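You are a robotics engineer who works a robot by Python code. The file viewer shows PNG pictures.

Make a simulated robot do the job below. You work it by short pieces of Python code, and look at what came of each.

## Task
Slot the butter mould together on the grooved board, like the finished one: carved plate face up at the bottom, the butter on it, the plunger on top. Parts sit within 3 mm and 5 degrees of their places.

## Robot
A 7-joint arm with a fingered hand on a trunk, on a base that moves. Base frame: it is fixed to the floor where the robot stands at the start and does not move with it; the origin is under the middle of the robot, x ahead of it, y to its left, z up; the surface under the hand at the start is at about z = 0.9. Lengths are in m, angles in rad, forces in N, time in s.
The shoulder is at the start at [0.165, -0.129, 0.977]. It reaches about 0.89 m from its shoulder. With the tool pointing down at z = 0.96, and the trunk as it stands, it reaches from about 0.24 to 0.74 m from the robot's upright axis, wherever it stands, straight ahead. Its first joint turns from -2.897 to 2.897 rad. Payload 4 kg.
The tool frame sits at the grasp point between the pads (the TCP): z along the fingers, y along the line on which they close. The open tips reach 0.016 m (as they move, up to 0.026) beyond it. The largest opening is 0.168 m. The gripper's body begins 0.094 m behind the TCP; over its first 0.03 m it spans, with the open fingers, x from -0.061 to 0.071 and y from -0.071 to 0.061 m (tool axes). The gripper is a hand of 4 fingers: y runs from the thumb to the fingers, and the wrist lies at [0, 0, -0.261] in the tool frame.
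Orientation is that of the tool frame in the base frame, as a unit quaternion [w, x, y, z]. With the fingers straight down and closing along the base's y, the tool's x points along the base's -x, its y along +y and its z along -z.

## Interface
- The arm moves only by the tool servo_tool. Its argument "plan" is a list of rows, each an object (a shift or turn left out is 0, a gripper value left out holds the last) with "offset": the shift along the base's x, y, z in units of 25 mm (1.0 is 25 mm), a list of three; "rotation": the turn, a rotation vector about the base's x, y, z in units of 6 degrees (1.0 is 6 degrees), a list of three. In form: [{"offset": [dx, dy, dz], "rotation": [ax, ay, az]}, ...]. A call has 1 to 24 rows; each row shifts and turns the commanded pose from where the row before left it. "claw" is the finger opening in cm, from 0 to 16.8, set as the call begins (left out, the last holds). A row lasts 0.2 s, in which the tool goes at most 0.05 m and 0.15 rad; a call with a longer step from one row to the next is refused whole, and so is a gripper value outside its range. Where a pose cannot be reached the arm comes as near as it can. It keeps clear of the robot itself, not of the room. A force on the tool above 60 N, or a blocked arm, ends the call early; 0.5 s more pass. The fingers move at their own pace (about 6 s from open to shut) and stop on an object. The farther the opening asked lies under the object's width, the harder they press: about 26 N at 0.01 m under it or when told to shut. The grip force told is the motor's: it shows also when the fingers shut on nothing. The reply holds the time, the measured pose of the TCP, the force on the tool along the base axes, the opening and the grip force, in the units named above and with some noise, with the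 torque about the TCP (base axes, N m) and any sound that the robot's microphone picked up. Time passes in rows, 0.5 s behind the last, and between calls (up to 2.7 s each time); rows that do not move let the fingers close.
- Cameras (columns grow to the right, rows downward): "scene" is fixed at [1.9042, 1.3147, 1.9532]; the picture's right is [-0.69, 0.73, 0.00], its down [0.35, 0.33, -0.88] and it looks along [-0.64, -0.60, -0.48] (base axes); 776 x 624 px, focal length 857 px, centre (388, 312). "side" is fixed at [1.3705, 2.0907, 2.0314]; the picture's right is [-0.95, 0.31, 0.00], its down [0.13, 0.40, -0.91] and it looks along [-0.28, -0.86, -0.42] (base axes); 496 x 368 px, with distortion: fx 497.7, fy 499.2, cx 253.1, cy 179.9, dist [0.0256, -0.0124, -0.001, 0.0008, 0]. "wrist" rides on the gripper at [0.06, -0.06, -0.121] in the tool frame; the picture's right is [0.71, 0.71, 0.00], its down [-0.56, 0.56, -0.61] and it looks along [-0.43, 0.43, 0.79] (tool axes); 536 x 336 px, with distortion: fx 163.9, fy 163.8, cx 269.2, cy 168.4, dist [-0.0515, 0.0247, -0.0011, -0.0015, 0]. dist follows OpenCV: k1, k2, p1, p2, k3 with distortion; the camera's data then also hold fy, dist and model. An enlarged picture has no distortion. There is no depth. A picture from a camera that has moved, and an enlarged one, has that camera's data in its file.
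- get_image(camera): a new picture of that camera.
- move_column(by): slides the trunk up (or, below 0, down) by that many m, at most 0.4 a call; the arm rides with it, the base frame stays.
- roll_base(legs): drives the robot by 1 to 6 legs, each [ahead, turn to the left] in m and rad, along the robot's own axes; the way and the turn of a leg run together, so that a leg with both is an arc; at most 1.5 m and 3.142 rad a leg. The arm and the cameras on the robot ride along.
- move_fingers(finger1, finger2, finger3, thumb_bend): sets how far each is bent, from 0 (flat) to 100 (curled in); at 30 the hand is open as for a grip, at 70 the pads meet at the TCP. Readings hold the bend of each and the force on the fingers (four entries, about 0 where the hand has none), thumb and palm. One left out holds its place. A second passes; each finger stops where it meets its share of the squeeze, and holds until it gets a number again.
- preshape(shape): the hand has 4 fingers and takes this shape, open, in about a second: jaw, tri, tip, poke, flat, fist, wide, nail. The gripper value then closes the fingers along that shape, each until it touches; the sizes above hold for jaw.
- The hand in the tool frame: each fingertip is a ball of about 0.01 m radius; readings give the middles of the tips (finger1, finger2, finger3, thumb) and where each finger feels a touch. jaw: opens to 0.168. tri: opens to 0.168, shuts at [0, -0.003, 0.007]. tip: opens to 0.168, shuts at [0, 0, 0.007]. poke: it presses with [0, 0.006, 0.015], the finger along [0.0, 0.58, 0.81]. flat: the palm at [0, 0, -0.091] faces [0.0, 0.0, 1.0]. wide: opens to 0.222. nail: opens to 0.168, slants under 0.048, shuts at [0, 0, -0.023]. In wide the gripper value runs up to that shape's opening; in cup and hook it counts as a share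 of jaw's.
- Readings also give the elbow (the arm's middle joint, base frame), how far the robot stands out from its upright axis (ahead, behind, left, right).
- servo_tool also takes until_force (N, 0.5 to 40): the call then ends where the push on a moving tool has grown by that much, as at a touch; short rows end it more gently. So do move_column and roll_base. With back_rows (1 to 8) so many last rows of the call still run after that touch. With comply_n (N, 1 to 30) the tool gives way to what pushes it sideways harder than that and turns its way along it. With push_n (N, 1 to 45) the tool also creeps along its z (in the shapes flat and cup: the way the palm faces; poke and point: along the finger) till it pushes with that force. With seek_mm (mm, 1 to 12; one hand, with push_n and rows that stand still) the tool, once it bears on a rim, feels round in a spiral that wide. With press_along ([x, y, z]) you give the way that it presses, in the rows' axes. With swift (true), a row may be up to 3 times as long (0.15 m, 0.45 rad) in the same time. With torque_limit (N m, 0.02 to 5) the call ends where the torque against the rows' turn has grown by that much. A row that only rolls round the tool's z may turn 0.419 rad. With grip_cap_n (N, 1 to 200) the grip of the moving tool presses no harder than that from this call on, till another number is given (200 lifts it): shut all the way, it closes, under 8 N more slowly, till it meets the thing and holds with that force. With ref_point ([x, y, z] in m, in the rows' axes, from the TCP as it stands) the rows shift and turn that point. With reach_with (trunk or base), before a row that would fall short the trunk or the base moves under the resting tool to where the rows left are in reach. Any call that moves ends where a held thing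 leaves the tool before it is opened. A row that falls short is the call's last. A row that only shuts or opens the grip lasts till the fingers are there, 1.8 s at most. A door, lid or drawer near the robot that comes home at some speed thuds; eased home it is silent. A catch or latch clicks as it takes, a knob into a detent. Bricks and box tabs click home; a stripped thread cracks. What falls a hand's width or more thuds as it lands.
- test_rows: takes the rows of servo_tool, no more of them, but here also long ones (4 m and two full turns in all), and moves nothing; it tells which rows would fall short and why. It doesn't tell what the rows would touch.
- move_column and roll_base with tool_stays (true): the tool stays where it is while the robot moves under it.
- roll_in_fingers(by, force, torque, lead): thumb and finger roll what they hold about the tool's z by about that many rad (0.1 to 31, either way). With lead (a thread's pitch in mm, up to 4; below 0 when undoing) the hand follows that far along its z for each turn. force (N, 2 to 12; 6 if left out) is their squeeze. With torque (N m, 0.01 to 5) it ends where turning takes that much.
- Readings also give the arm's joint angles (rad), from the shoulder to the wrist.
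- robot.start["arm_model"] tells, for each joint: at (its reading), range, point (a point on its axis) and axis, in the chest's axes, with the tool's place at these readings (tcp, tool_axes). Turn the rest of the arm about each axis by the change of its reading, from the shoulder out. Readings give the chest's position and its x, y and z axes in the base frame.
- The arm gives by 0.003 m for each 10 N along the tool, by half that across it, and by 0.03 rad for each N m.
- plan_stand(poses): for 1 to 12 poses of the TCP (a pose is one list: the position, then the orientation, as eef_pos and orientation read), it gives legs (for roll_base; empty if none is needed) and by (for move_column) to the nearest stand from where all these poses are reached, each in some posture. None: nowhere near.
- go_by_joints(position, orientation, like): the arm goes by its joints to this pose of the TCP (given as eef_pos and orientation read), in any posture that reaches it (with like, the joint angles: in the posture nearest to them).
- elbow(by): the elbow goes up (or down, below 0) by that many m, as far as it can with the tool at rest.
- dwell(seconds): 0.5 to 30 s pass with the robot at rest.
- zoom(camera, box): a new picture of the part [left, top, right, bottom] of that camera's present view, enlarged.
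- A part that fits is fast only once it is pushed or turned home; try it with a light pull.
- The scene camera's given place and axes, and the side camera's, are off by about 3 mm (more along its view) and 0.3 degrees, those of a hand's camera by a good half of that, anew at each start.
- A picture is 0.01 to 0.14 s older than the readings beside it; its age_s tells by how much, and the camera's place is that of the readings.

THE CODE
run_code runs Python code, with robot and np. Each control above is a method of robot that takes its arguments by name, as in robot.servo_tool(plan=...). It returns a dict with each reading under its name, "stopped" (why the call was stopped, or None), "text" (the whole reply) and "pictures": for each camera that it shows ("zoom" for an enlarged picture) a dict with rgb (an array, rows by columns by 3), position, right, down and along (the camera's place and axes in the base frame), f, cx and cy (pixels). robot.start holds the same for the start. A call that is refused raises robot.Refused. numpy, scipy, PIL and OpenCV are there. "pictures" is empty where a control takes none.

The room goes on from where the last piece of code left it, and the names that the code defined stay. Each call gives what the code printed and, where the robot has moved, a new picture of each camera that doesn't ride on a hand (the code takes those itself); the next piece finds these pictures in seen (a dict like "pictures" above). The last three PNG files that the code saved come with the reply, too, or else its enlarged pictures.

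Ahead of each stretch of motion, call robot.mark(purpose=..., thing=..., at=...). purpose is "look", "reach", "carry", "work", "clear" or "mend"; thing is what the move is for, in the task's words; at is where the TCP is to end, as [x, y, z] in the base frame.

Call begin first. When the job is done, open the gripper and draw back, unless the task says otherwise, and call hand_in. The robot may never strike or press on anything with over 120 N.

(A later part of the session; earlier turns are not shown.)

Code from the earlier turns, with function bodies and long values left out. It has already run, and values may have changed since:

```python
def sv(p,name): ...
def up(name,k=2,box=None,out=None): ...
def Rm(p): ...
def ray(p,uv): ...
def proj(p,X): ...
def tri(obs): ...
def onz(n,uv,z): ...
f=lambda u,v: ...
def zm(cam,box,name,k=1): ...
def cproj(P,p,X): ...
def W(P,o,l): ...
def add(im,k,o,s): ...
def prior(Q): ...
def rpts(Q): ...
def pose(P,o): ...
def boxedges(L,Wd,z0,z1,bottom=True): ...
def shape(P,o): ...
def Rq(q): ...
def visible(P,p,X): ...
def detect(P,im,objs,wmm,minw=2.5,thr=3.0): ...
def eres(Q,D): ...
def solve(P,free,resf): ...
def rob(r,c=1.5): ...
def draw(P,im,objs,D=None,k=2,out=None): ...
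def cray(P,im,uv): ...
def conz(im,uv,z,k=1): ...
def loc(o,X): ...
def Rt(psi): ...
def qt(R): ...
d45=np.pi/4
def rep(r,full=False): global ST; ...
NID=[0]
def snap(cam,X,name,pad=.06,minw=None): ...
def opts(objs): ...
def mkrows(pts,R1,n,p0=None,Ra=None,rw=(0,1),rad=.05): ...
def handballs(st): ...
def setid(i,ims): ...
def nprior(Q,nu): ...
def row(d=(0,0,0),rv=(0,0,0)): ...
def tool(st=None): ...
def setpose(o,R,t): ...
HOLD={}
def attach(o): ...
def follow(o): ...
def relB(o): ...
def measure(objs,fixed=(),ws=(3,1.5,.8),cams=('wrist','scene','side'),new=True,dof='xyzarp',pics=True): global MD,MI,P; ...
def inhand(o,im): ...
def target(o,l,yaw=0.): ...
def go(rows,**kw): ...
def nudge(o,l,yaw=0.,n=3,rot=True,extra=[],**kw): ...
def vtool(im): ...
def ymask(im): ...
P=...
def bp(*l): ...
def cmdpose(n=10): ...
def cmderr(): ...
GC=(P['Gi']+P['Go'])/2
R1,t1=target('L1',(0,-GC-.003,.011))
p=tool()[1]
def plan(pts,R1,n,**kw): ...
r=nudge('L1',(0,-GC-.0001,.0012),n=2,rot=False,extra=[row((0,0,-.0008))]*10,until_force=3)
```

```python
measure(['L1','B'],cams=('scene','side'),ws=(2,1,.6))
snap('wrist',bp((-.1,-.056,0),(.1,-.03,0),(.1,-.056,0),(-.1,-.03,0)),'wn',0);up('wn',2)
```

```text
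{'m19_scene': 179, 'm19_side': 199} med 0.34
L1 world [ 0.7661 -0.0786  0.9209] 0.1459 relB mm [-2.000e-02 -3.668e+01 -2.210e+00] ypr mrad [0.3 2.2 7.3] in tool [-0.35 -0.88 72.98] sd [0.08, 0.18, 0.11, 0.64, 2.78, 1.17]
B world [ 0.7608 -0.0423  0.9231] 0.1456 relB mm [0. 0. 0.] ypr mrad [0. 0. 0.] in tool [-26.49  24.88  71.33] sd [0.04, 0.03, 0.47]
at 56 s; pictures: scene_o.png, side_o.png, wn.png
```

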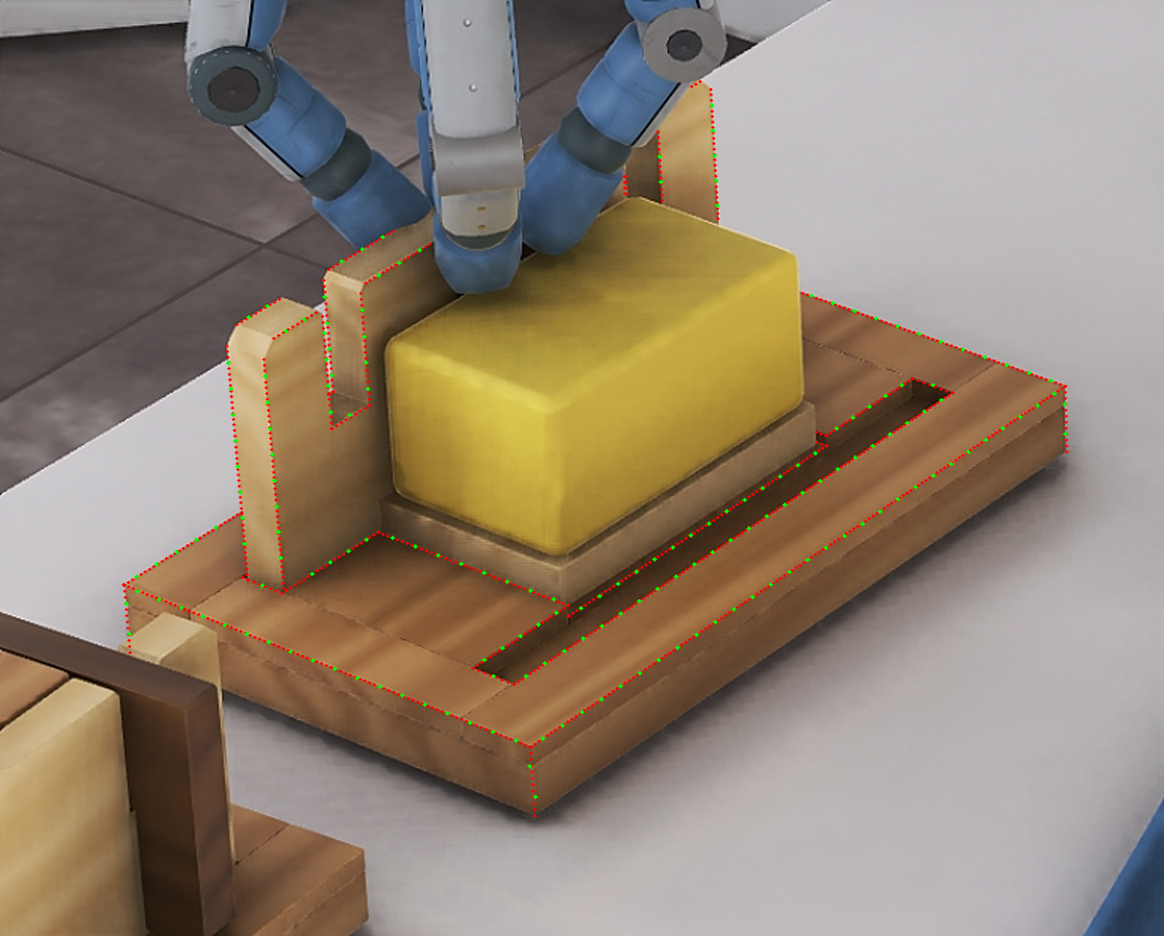

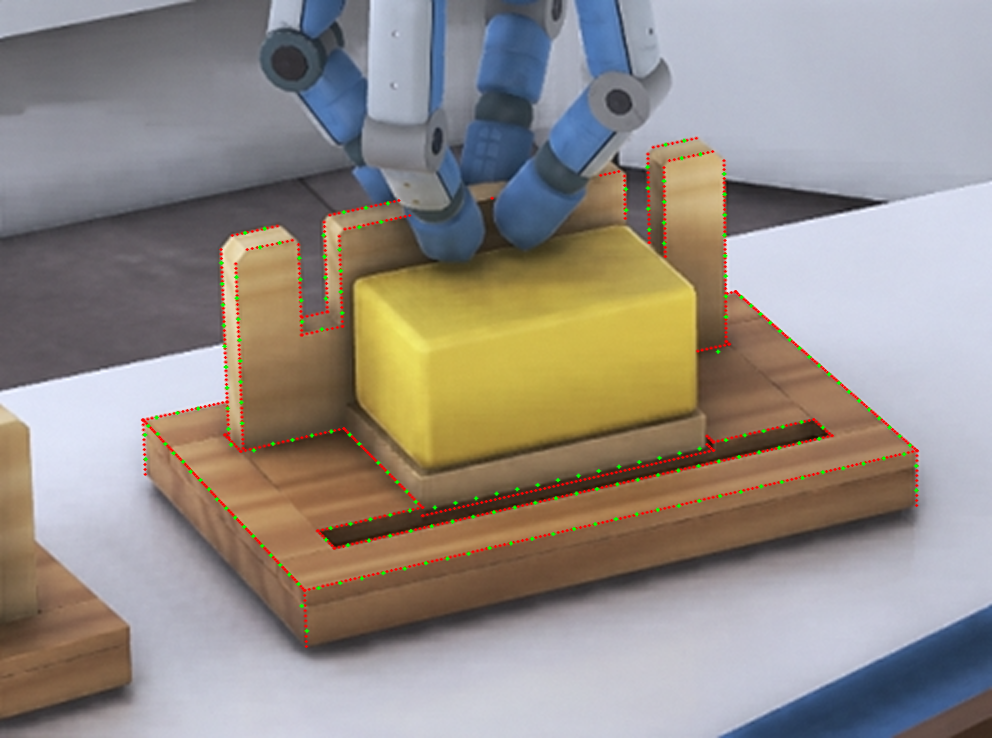

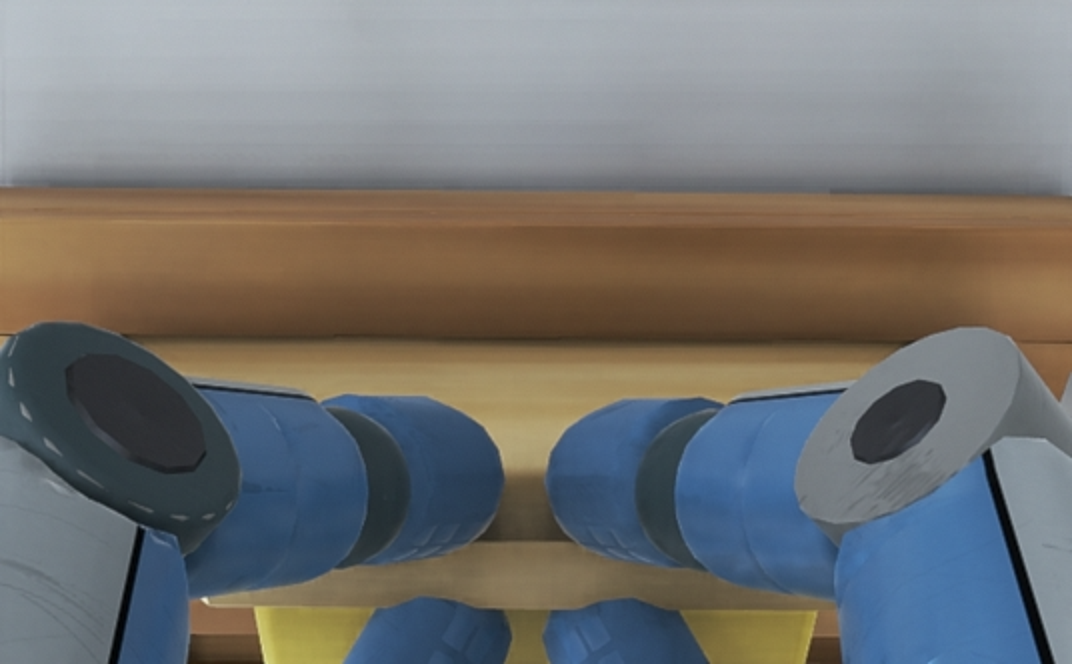

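```python
p=tool()[1]
robot.mark(purpose='clear',thing='long side of the butter mould',at=[p[0],p[1],p[2]+.017])
r=rep(robot.servo_tool(plan=[row((0,0,z)) for z in (.0006,.0006,.0006,.0015,.004,.005,.005)],claw=3.4))
P['L1z']=P['zb']-.0055-P['zf']
measure(['L1','B'],cams=('scene','side'),ws=(3,1.5,.6))
```

```text
t 58.7 pos [0.7656, -0.0799, 1.0116] psi,ty,tx [0.938  0.0072 0.0143] F [0.2, -0.5, 0.5] T [0.0, -0.04, -0.02] w 0.0341 gf 0.1 ff [0.1, 0.0, 0.1, 0.0, 0.0, 0.0] stop None
{'m20_scene': 182, 'm20_side': 198} med 0.29
L1 world [ 0.7656 -0.079   0.918 ] 0.1471 relB mm [ -0.4  -36.79  -5.18] ypr mrad [ 1.9  0.3 -0.5] in tool [-4.000e-02 -7.800e-01  9.365e+01] sd [0.08, 0.19, 0.1, 0.67, 2.82, 1.11]
B world [ 0.7606 -0.0425  0.9231] 0.1451 relB mm [0. 0. 0.] ypr mrad [0. 0. 0.] in tool [-26.57  24.83  89.03] sd [0.04, 0.03, 0.45]
at 59 s; pictures: scene, side, scene_o.png, side_o.png
```

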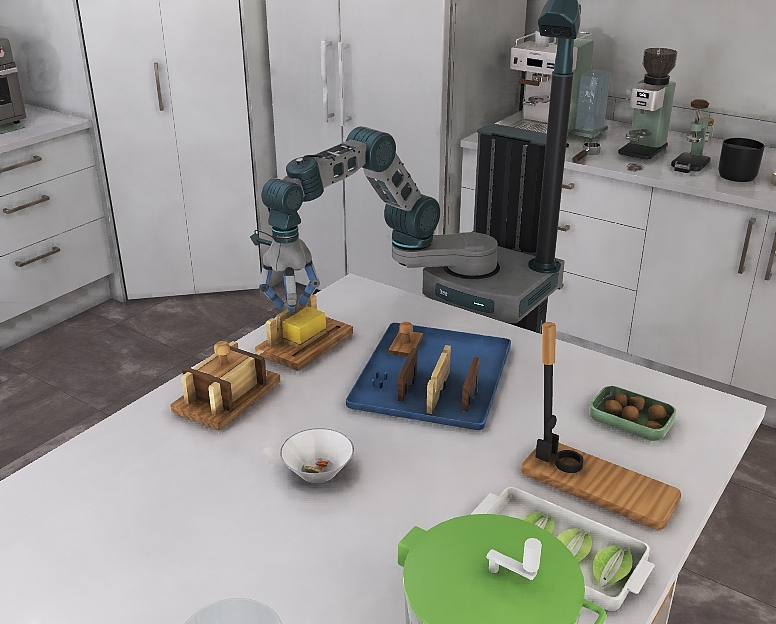

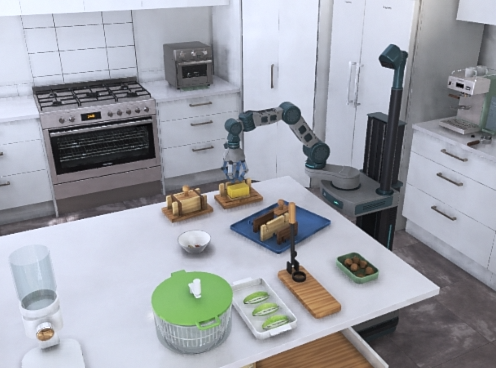

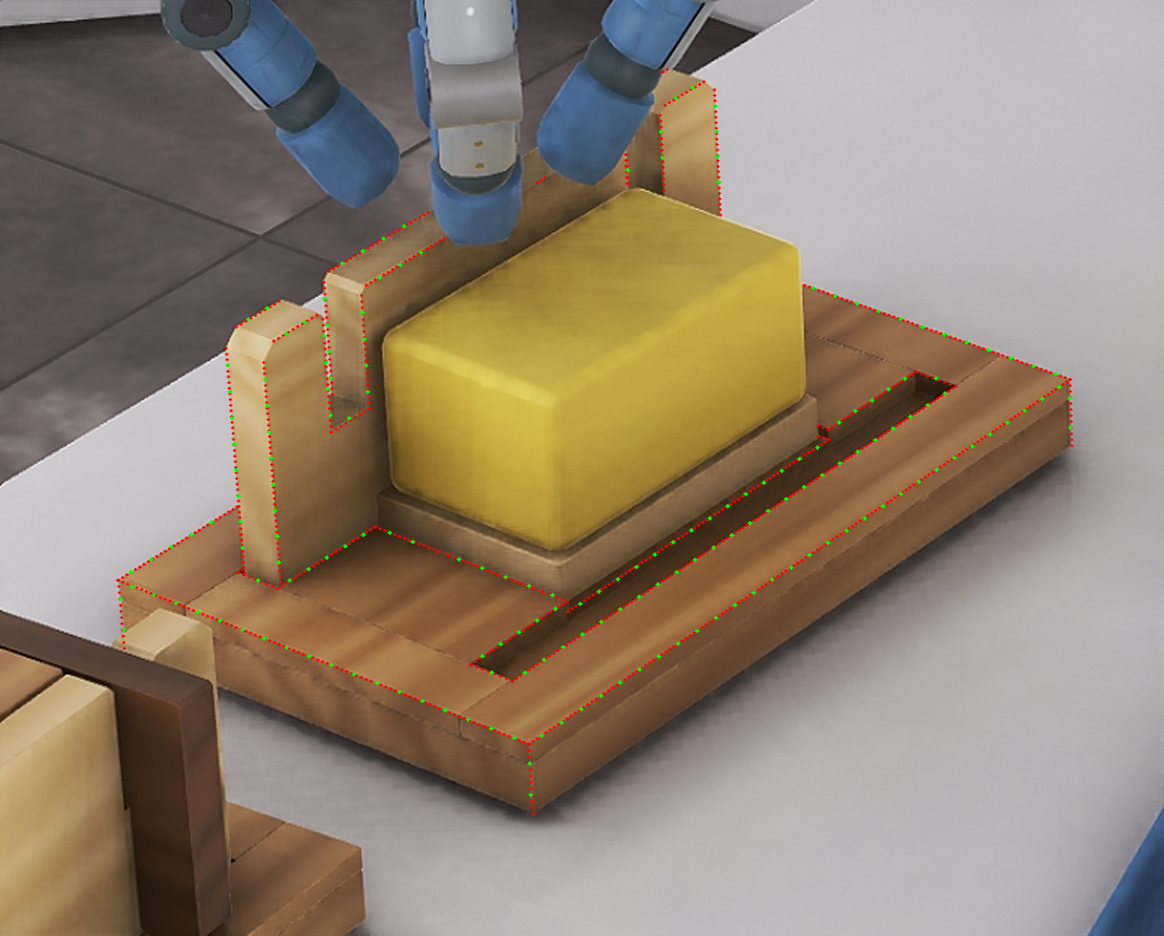

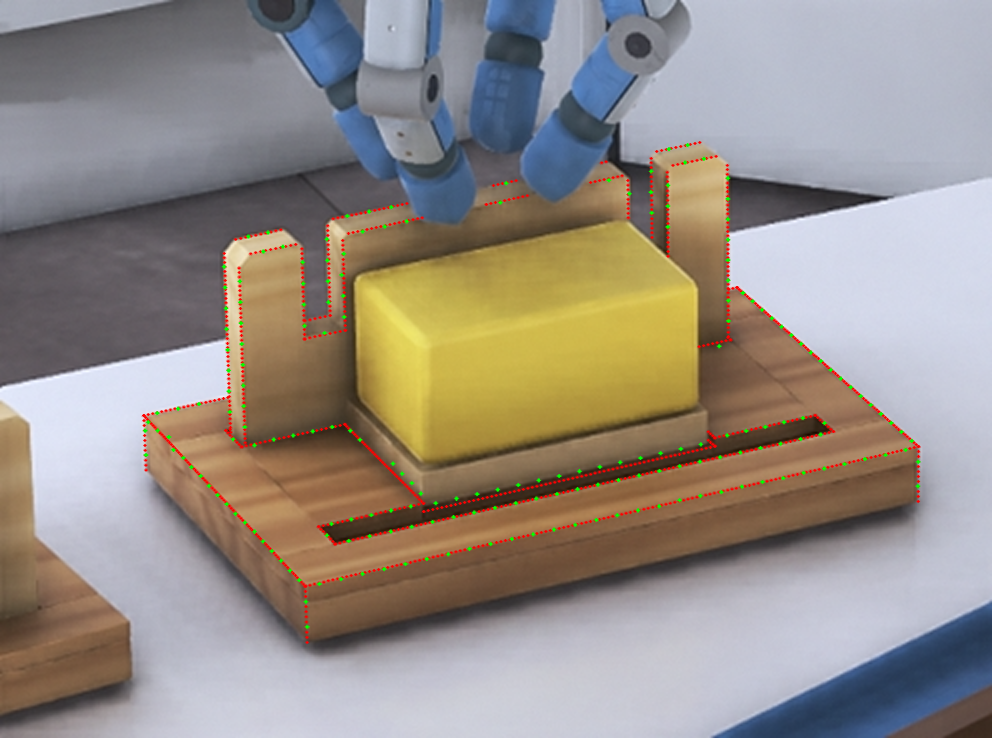

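```python
p=tool()[1];t1=np.array([P['L2x']-.0002,P['L2y']-.0006,P['zf']+P['SH']+.0042]);R1=Rt(P['L2a']+d45)
robot.mark(purpose='reach',thing='second long side of the butter mould',at=list(t1))
r=go(plan([[p[0],p[1]+.005,1.04],[t1[0],t1[1],1.04],t1],R1,19,rw=(0,.8),rad=[.025,.025]),claw=4.4)
print(t1,P['L2a']+d45,r['joint angles'])
measure(['L2'],dof='xya')
```

```text
max step 0.035 m 0.024 rad
t 63.0 pos [0.7025, 0.3266, 0.9792] psi,ty,tx [1.2598e+00 2.8000e-03 4.0000e-04] F [0.5, 0.1, 1.6] T [0.01, 0.0, -0.03] w 0.045 gf 0.0 ff [0.0, 0.0, 0.1, 0.0, 0.1, 0.0] stop None
[0.70217989 0.3260119  0.98142066] 1.2581180247811916 [0.265, -0.902, 0.648, 1.196, -0.003, 1.299, -2.054]
{'m21_wrist': 17, 'm21_scene': 66, 'm21_side': 58} med 0.2
L2 world [0.7025 0.3267 0.9061] 0.4731 relB mm [ -4.15 373.74 -17.06] ypr mrad [327.9   0.    0. ] in tool [-0.11 -0.17 73.13] sd [0.06, 0.04, 0.51]
at 63 s; pictures: scene, side, wrist_o.png, scene_o.png, side_o.png
```

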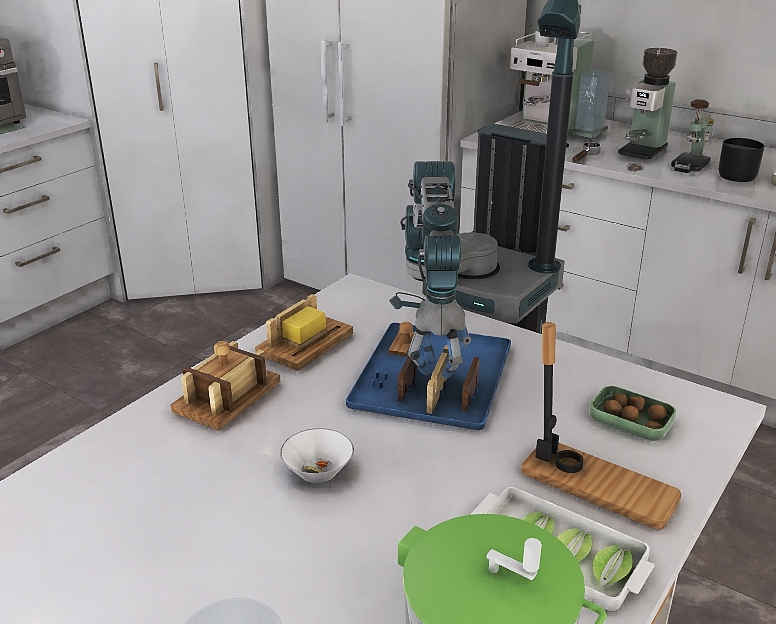

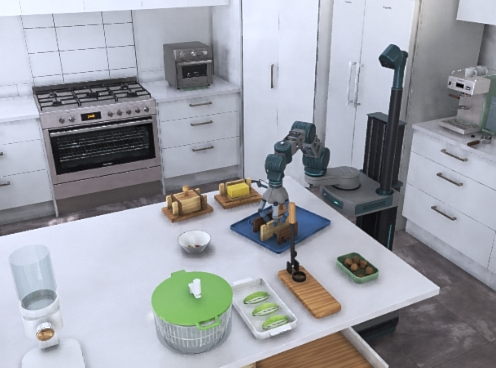

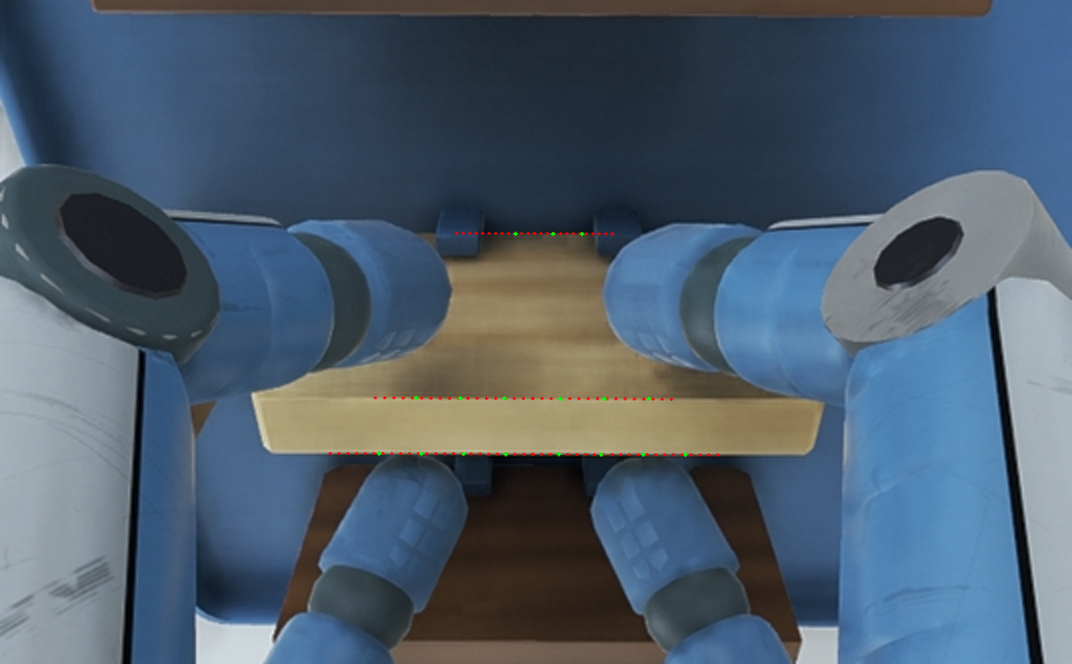

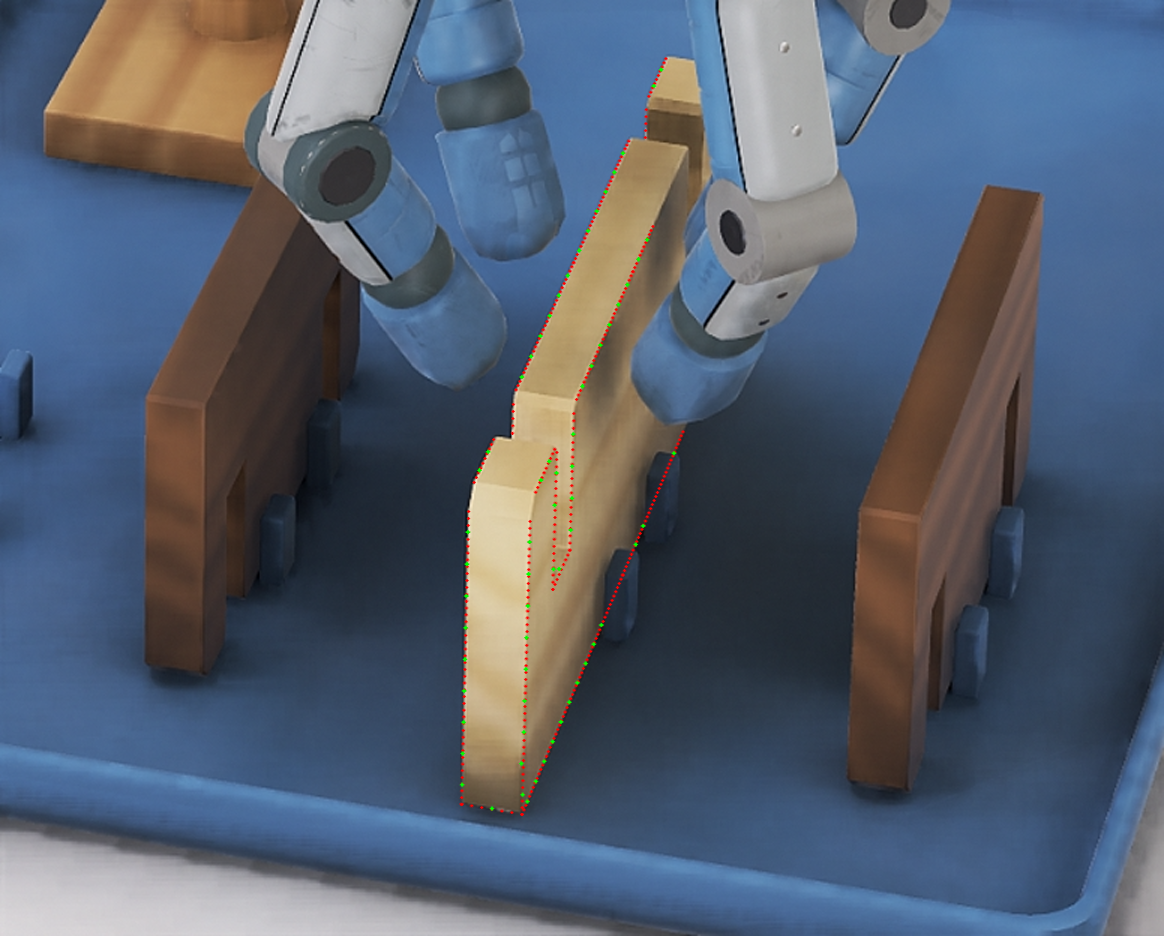

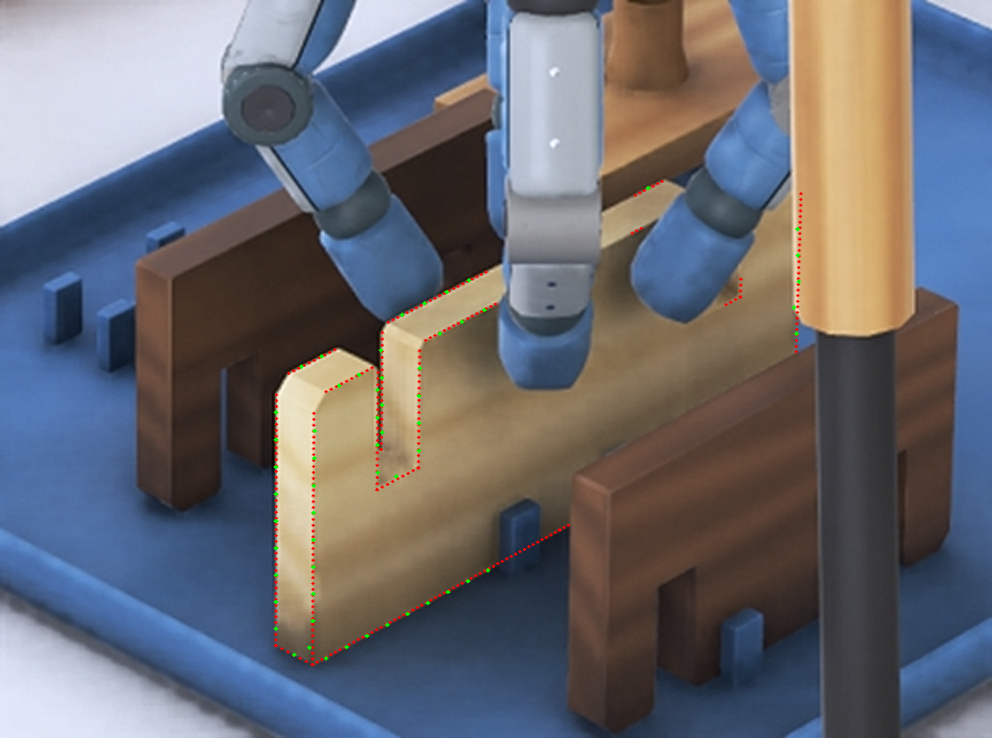

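```python
r=rep(robot.servo_tool(plan=[row((0,0,.002))]+[row()]*5,claw=0.8,grip_cap_n=16));print(r['touch'])
assert np.array(r['finger forces'])[[0,1,2,4]].min()>8
measure(['L2'],pics=False);attach('L2')
assert HOLD['L2'][1][2]<.0765 and abs(P['L2r'])<.06
Rb,tb=pose(P,'B')
R1,t1=target('L2',(0,GC+.003,.011));p=tool()[1];t1[1]-=.001;print(t1)
robot.mark(purpose='carry',thing='second long side of the butter mould',at=list(target('L2',(0,GC,-.005))[1]))
r=go(plan([[p[0],p[1],1.075],[t1[0]-.001,t1[1]+.012,1.06],t1],R1,21,rw=(.2,.7),rad=[.035,.025]))
follow('L2');measure(['L2'],['B'],ws=(4,2,.8),cams=('scene','side'))
snap('wrist',opts(['B','L2']),'wn');draw(P,'wn',['B','L2'])
```

```text
t 64.3 pos [0.7033, 0.326, 0.9814] psi,ty,tx [1.2598e+00 2.8000e-03 4.0000e-04] F [-0.8, -0.6, -0.4] T [0.0, 0.0, 0.0] w 0.0234 gf 16.1 ff [13.6, 13.5, 13.3, 0.1, 12.9, 0.0] stop None
[[0.0124, 0.0045, 0.0066], [0.0054, 0.0133, 0.0069], [-0.0128, -0.0045, 0.0063], [-0.0038, -0.0131, 0.0066]]
{'m22_wrist': 17, 'm22_scene': 55, 'm22_side': 65} med 0.27
L2 world [0.7023 0.3275 0.9062] 0.4726 relB mm [ -4.25 374.61 -16.95] ypr mrad [3.274e+02 1.000e-01 2.890e+01] in tool [-1.18  1.24 75.22] sd [0.09, 0.07, 0.13, 0.61, 0.88, 1.81]
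[ 0.75503101 -0.00363439  1.00936858]
max step 0.030 m 0.044 rad
t 69.0 pos [0.7538, -0.0043, 1.0091] psi,ty,tx [ 0.9245 -0.0071 -0.0277] F [-0.2, 0.5, -1.7] T [0.01, 0.03, 0.0] w 0.0232 gf 16.1 ff [14.2, 14.2, 12.9, 0.0, 12.1, 0.0] stop None
{'m23_scene': 180, 'm23_side': 203} med 0.57
L2 world [ 0.7534 -0.0032  0.9326] 0.137 relB mm [-1.52 39.92  9.48] ypr mrad [-8.1  8.3  7.8] in tool [-1.95  2.69 76.43] sd [0.07, 0.1, 0.07, 0.53, 1.32, 0.73]
at 69 s; pictures: scene, side, scene_o.png, side_o.png, wn_o.png
```

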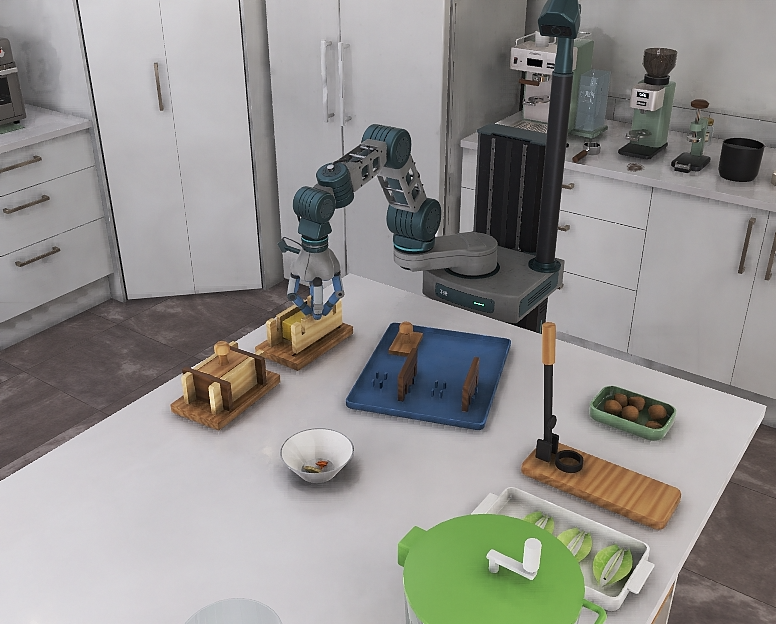

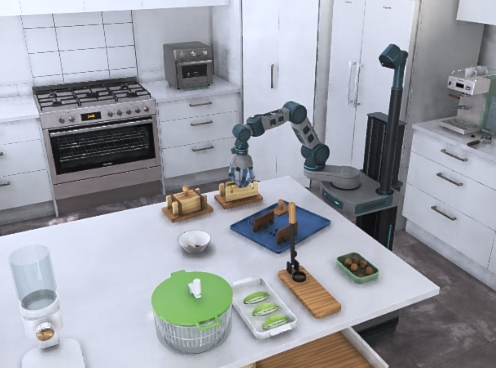

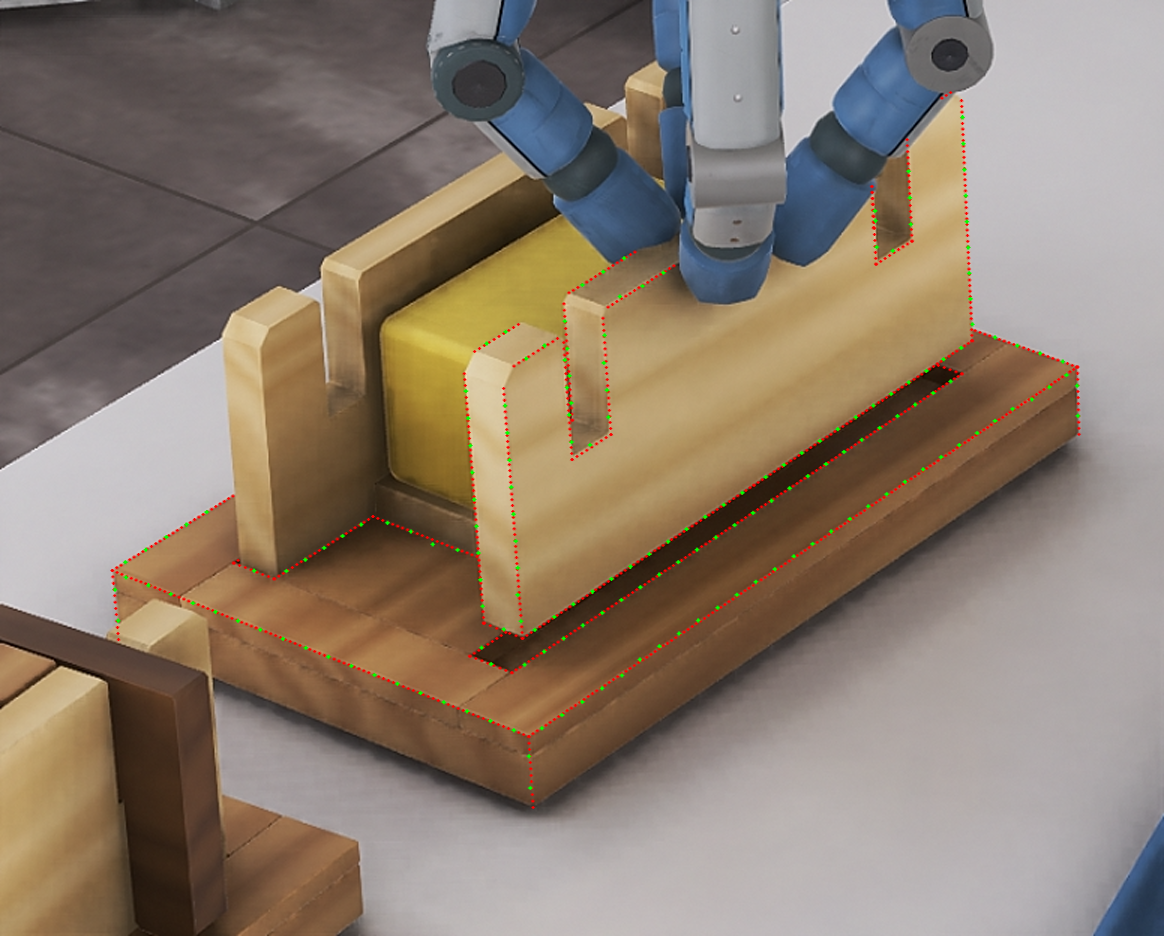

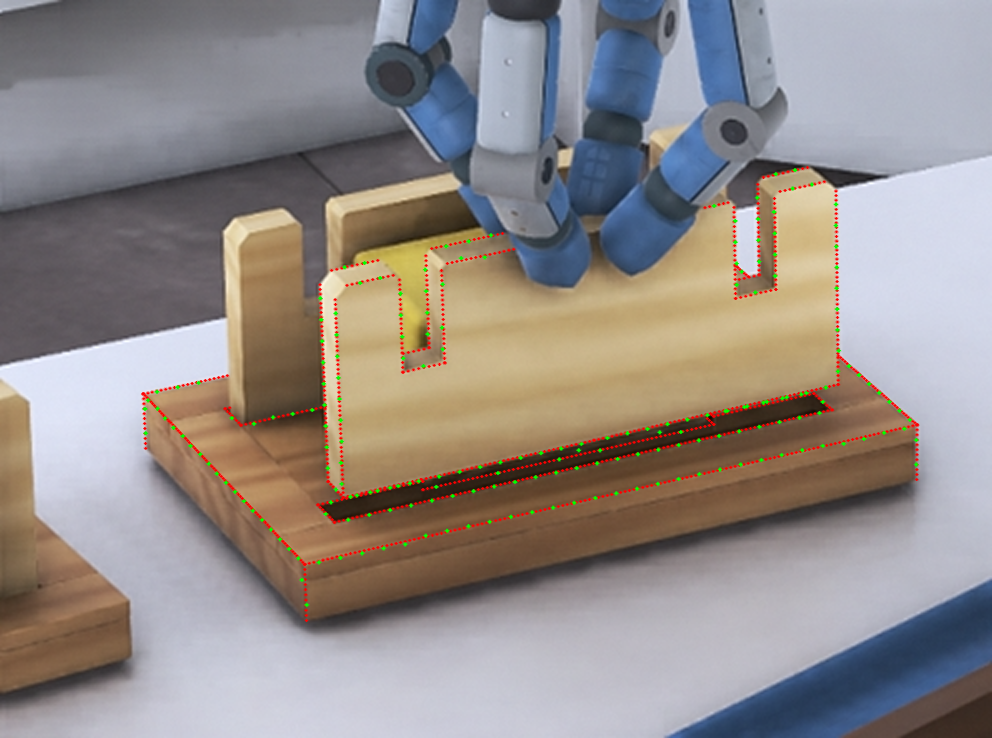

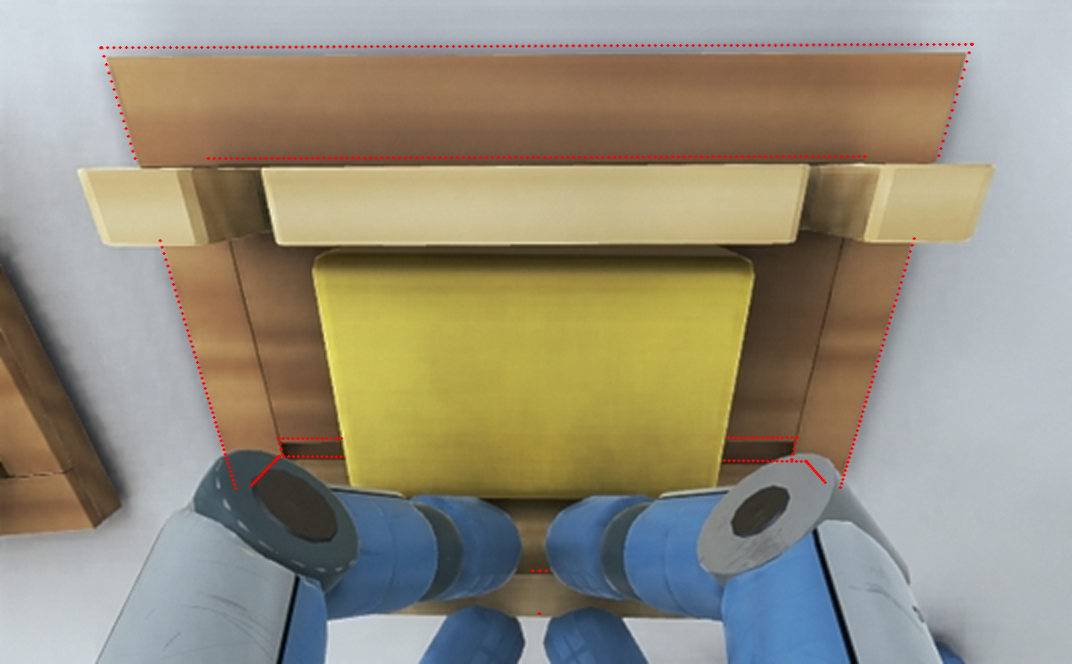

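```python
def measure2(objs,fixed,regs,ws=(2,1,.6),wrist=False,dof='xyzarp',pics=True):
    global P,MI,MD
    allo=list(objs)+list(fixed);NID[0]+=1;MI=[]
    for i,X in enumerate(regs):
        for c in ('scene','side'):
            n='m%d_%s%d'%(NID[0],c,i);snap(c,X,n,0);MI.append(n)
    if wrist:n='m%d_wrist'%NID[0];snap('wrist',np.concatenate(regs),n,0);MI.append(n)
    measure(objs,fixed,ws=ws,new=False,dof=dof,pics=False)
    if pics:
        for n in ([MI[0],MI[1],MI[-1]] if len(MI)>2 else MI):draw(P,n,allo,MD,1.5 if 'scene' in n else 2,out=n.split('_')[1]+'_o.png')
def reg(u0,u1,v0,v1,z0,z1): return bp(*[(u,v,z) for u in (u0,u1) for v in (v0,v1) for z in (z0,z1)])
RL2=[reg(.03,.1,.02,.06,-.005,.08),reg(-.1,-.03,.02,.06,-.005,.08)]
measure2(['L2'],['B'],RL2)
```

```text
{'m24_scene0': 123, 'm24_side0': 130, 'm24_scene1': 90, 'm24_side1': 120} med 0.61
L2 world [ 0.7533 -0.0032  0.9327] 0.135 relB mm [-1.61 40.01  9.59] ypr mrad [-10.1   9.5   7.1] in tool [-1.94  2.81 76.32] sd [0.06, 0.08, 0.05, 0.46, 0.98, 0.57]
at 69 s; pictures: scene0_o.png, side0_o.png, side1_o.png
```

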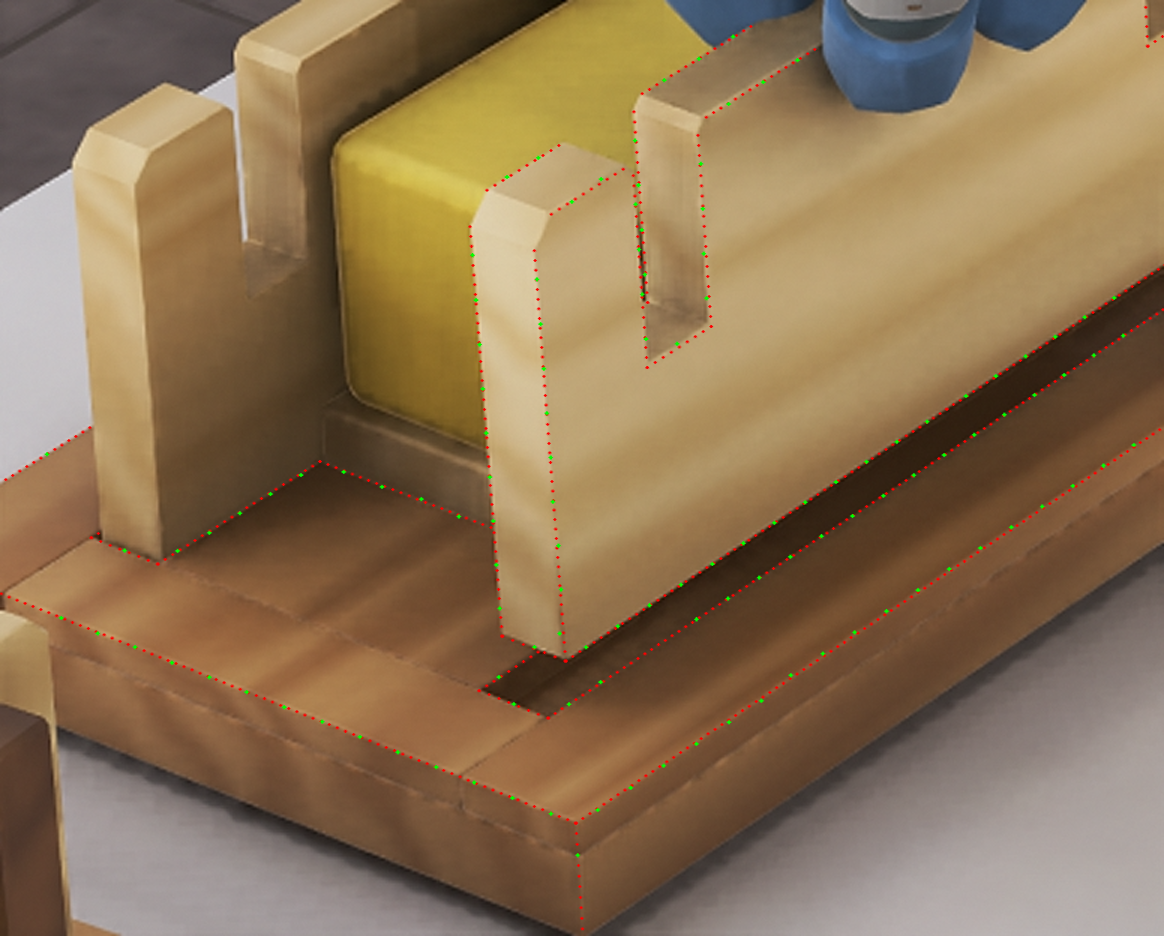

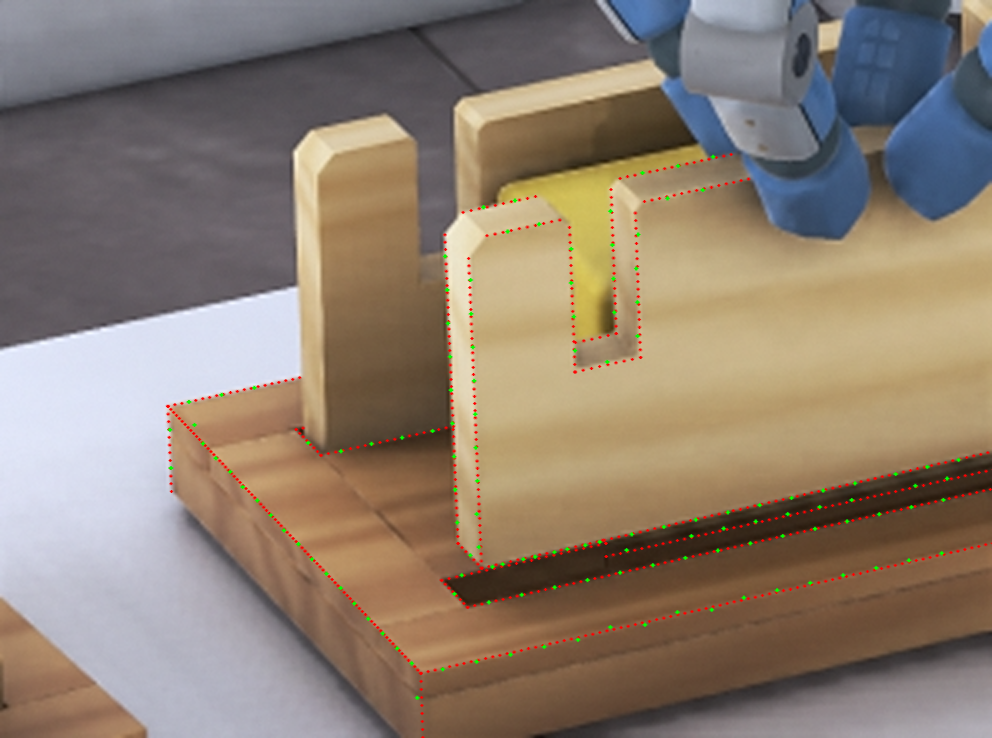

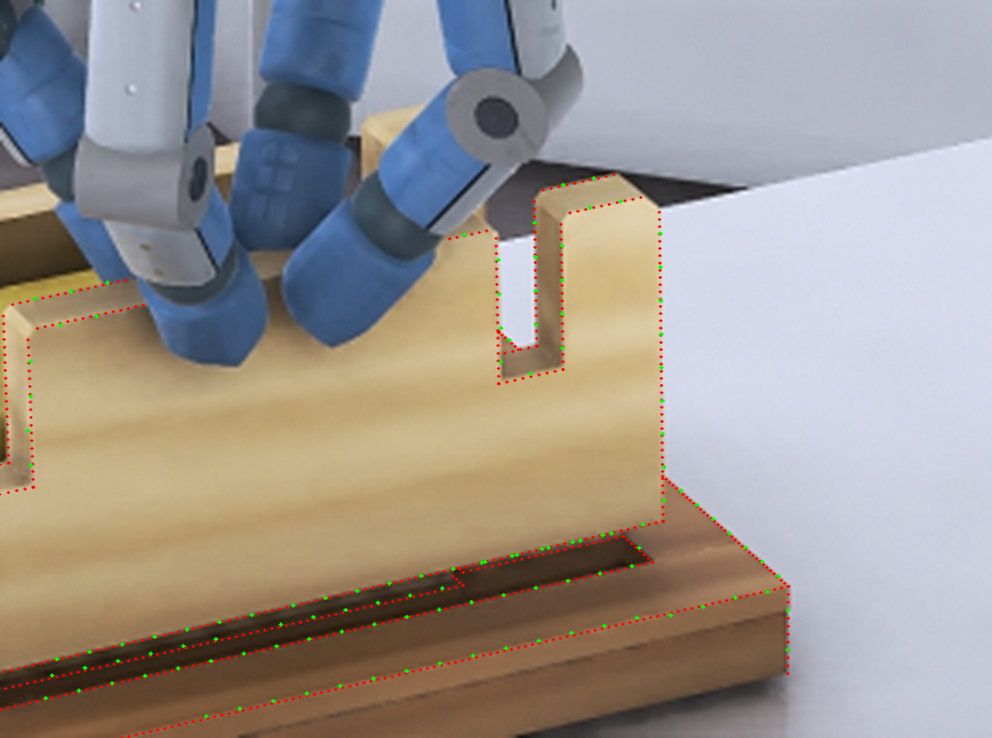

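```python
r=nudge('L2',(0,GC,.002),n=4,until_force=3)
measure2(['L2'],['B'],RL2)
```

```text
nudge mm [ 1.25 -2.36 -7.58] mrad [ -5.7 -10.4  10.2]
t 70.3 pos [0.7549, -0.0075, 1.0006] psi,ty,tx [ 0.9334 -0.0091 -0.0357] F [-0.5, -0.3, -0.7] T [0.02, 0.0, 0.0] w 0.0232 gf 16.3 ff [14.3, 14.5, 12.8, 0.0, 12.1, 0.0] stop None
{'m25_scene0': 124, 'm25_side0': 115, 'm25_scene1': 88, 'm25_side1': 101} med 0.53
L2 world [ 0.7551 -0.0064  0.9255] 0.1443 relB mm [-0.3  36.58  2.33] ypr mrad [-0.8  4.7  0.5] in tool [-2.75  2.69 75.05] sd [0.05, 0.08, 0.05, 0.46, 0.98, 0.57]
at 70 s; pictures: scene, side, scene0_o.png, side0_o.png, side1_o.png
```

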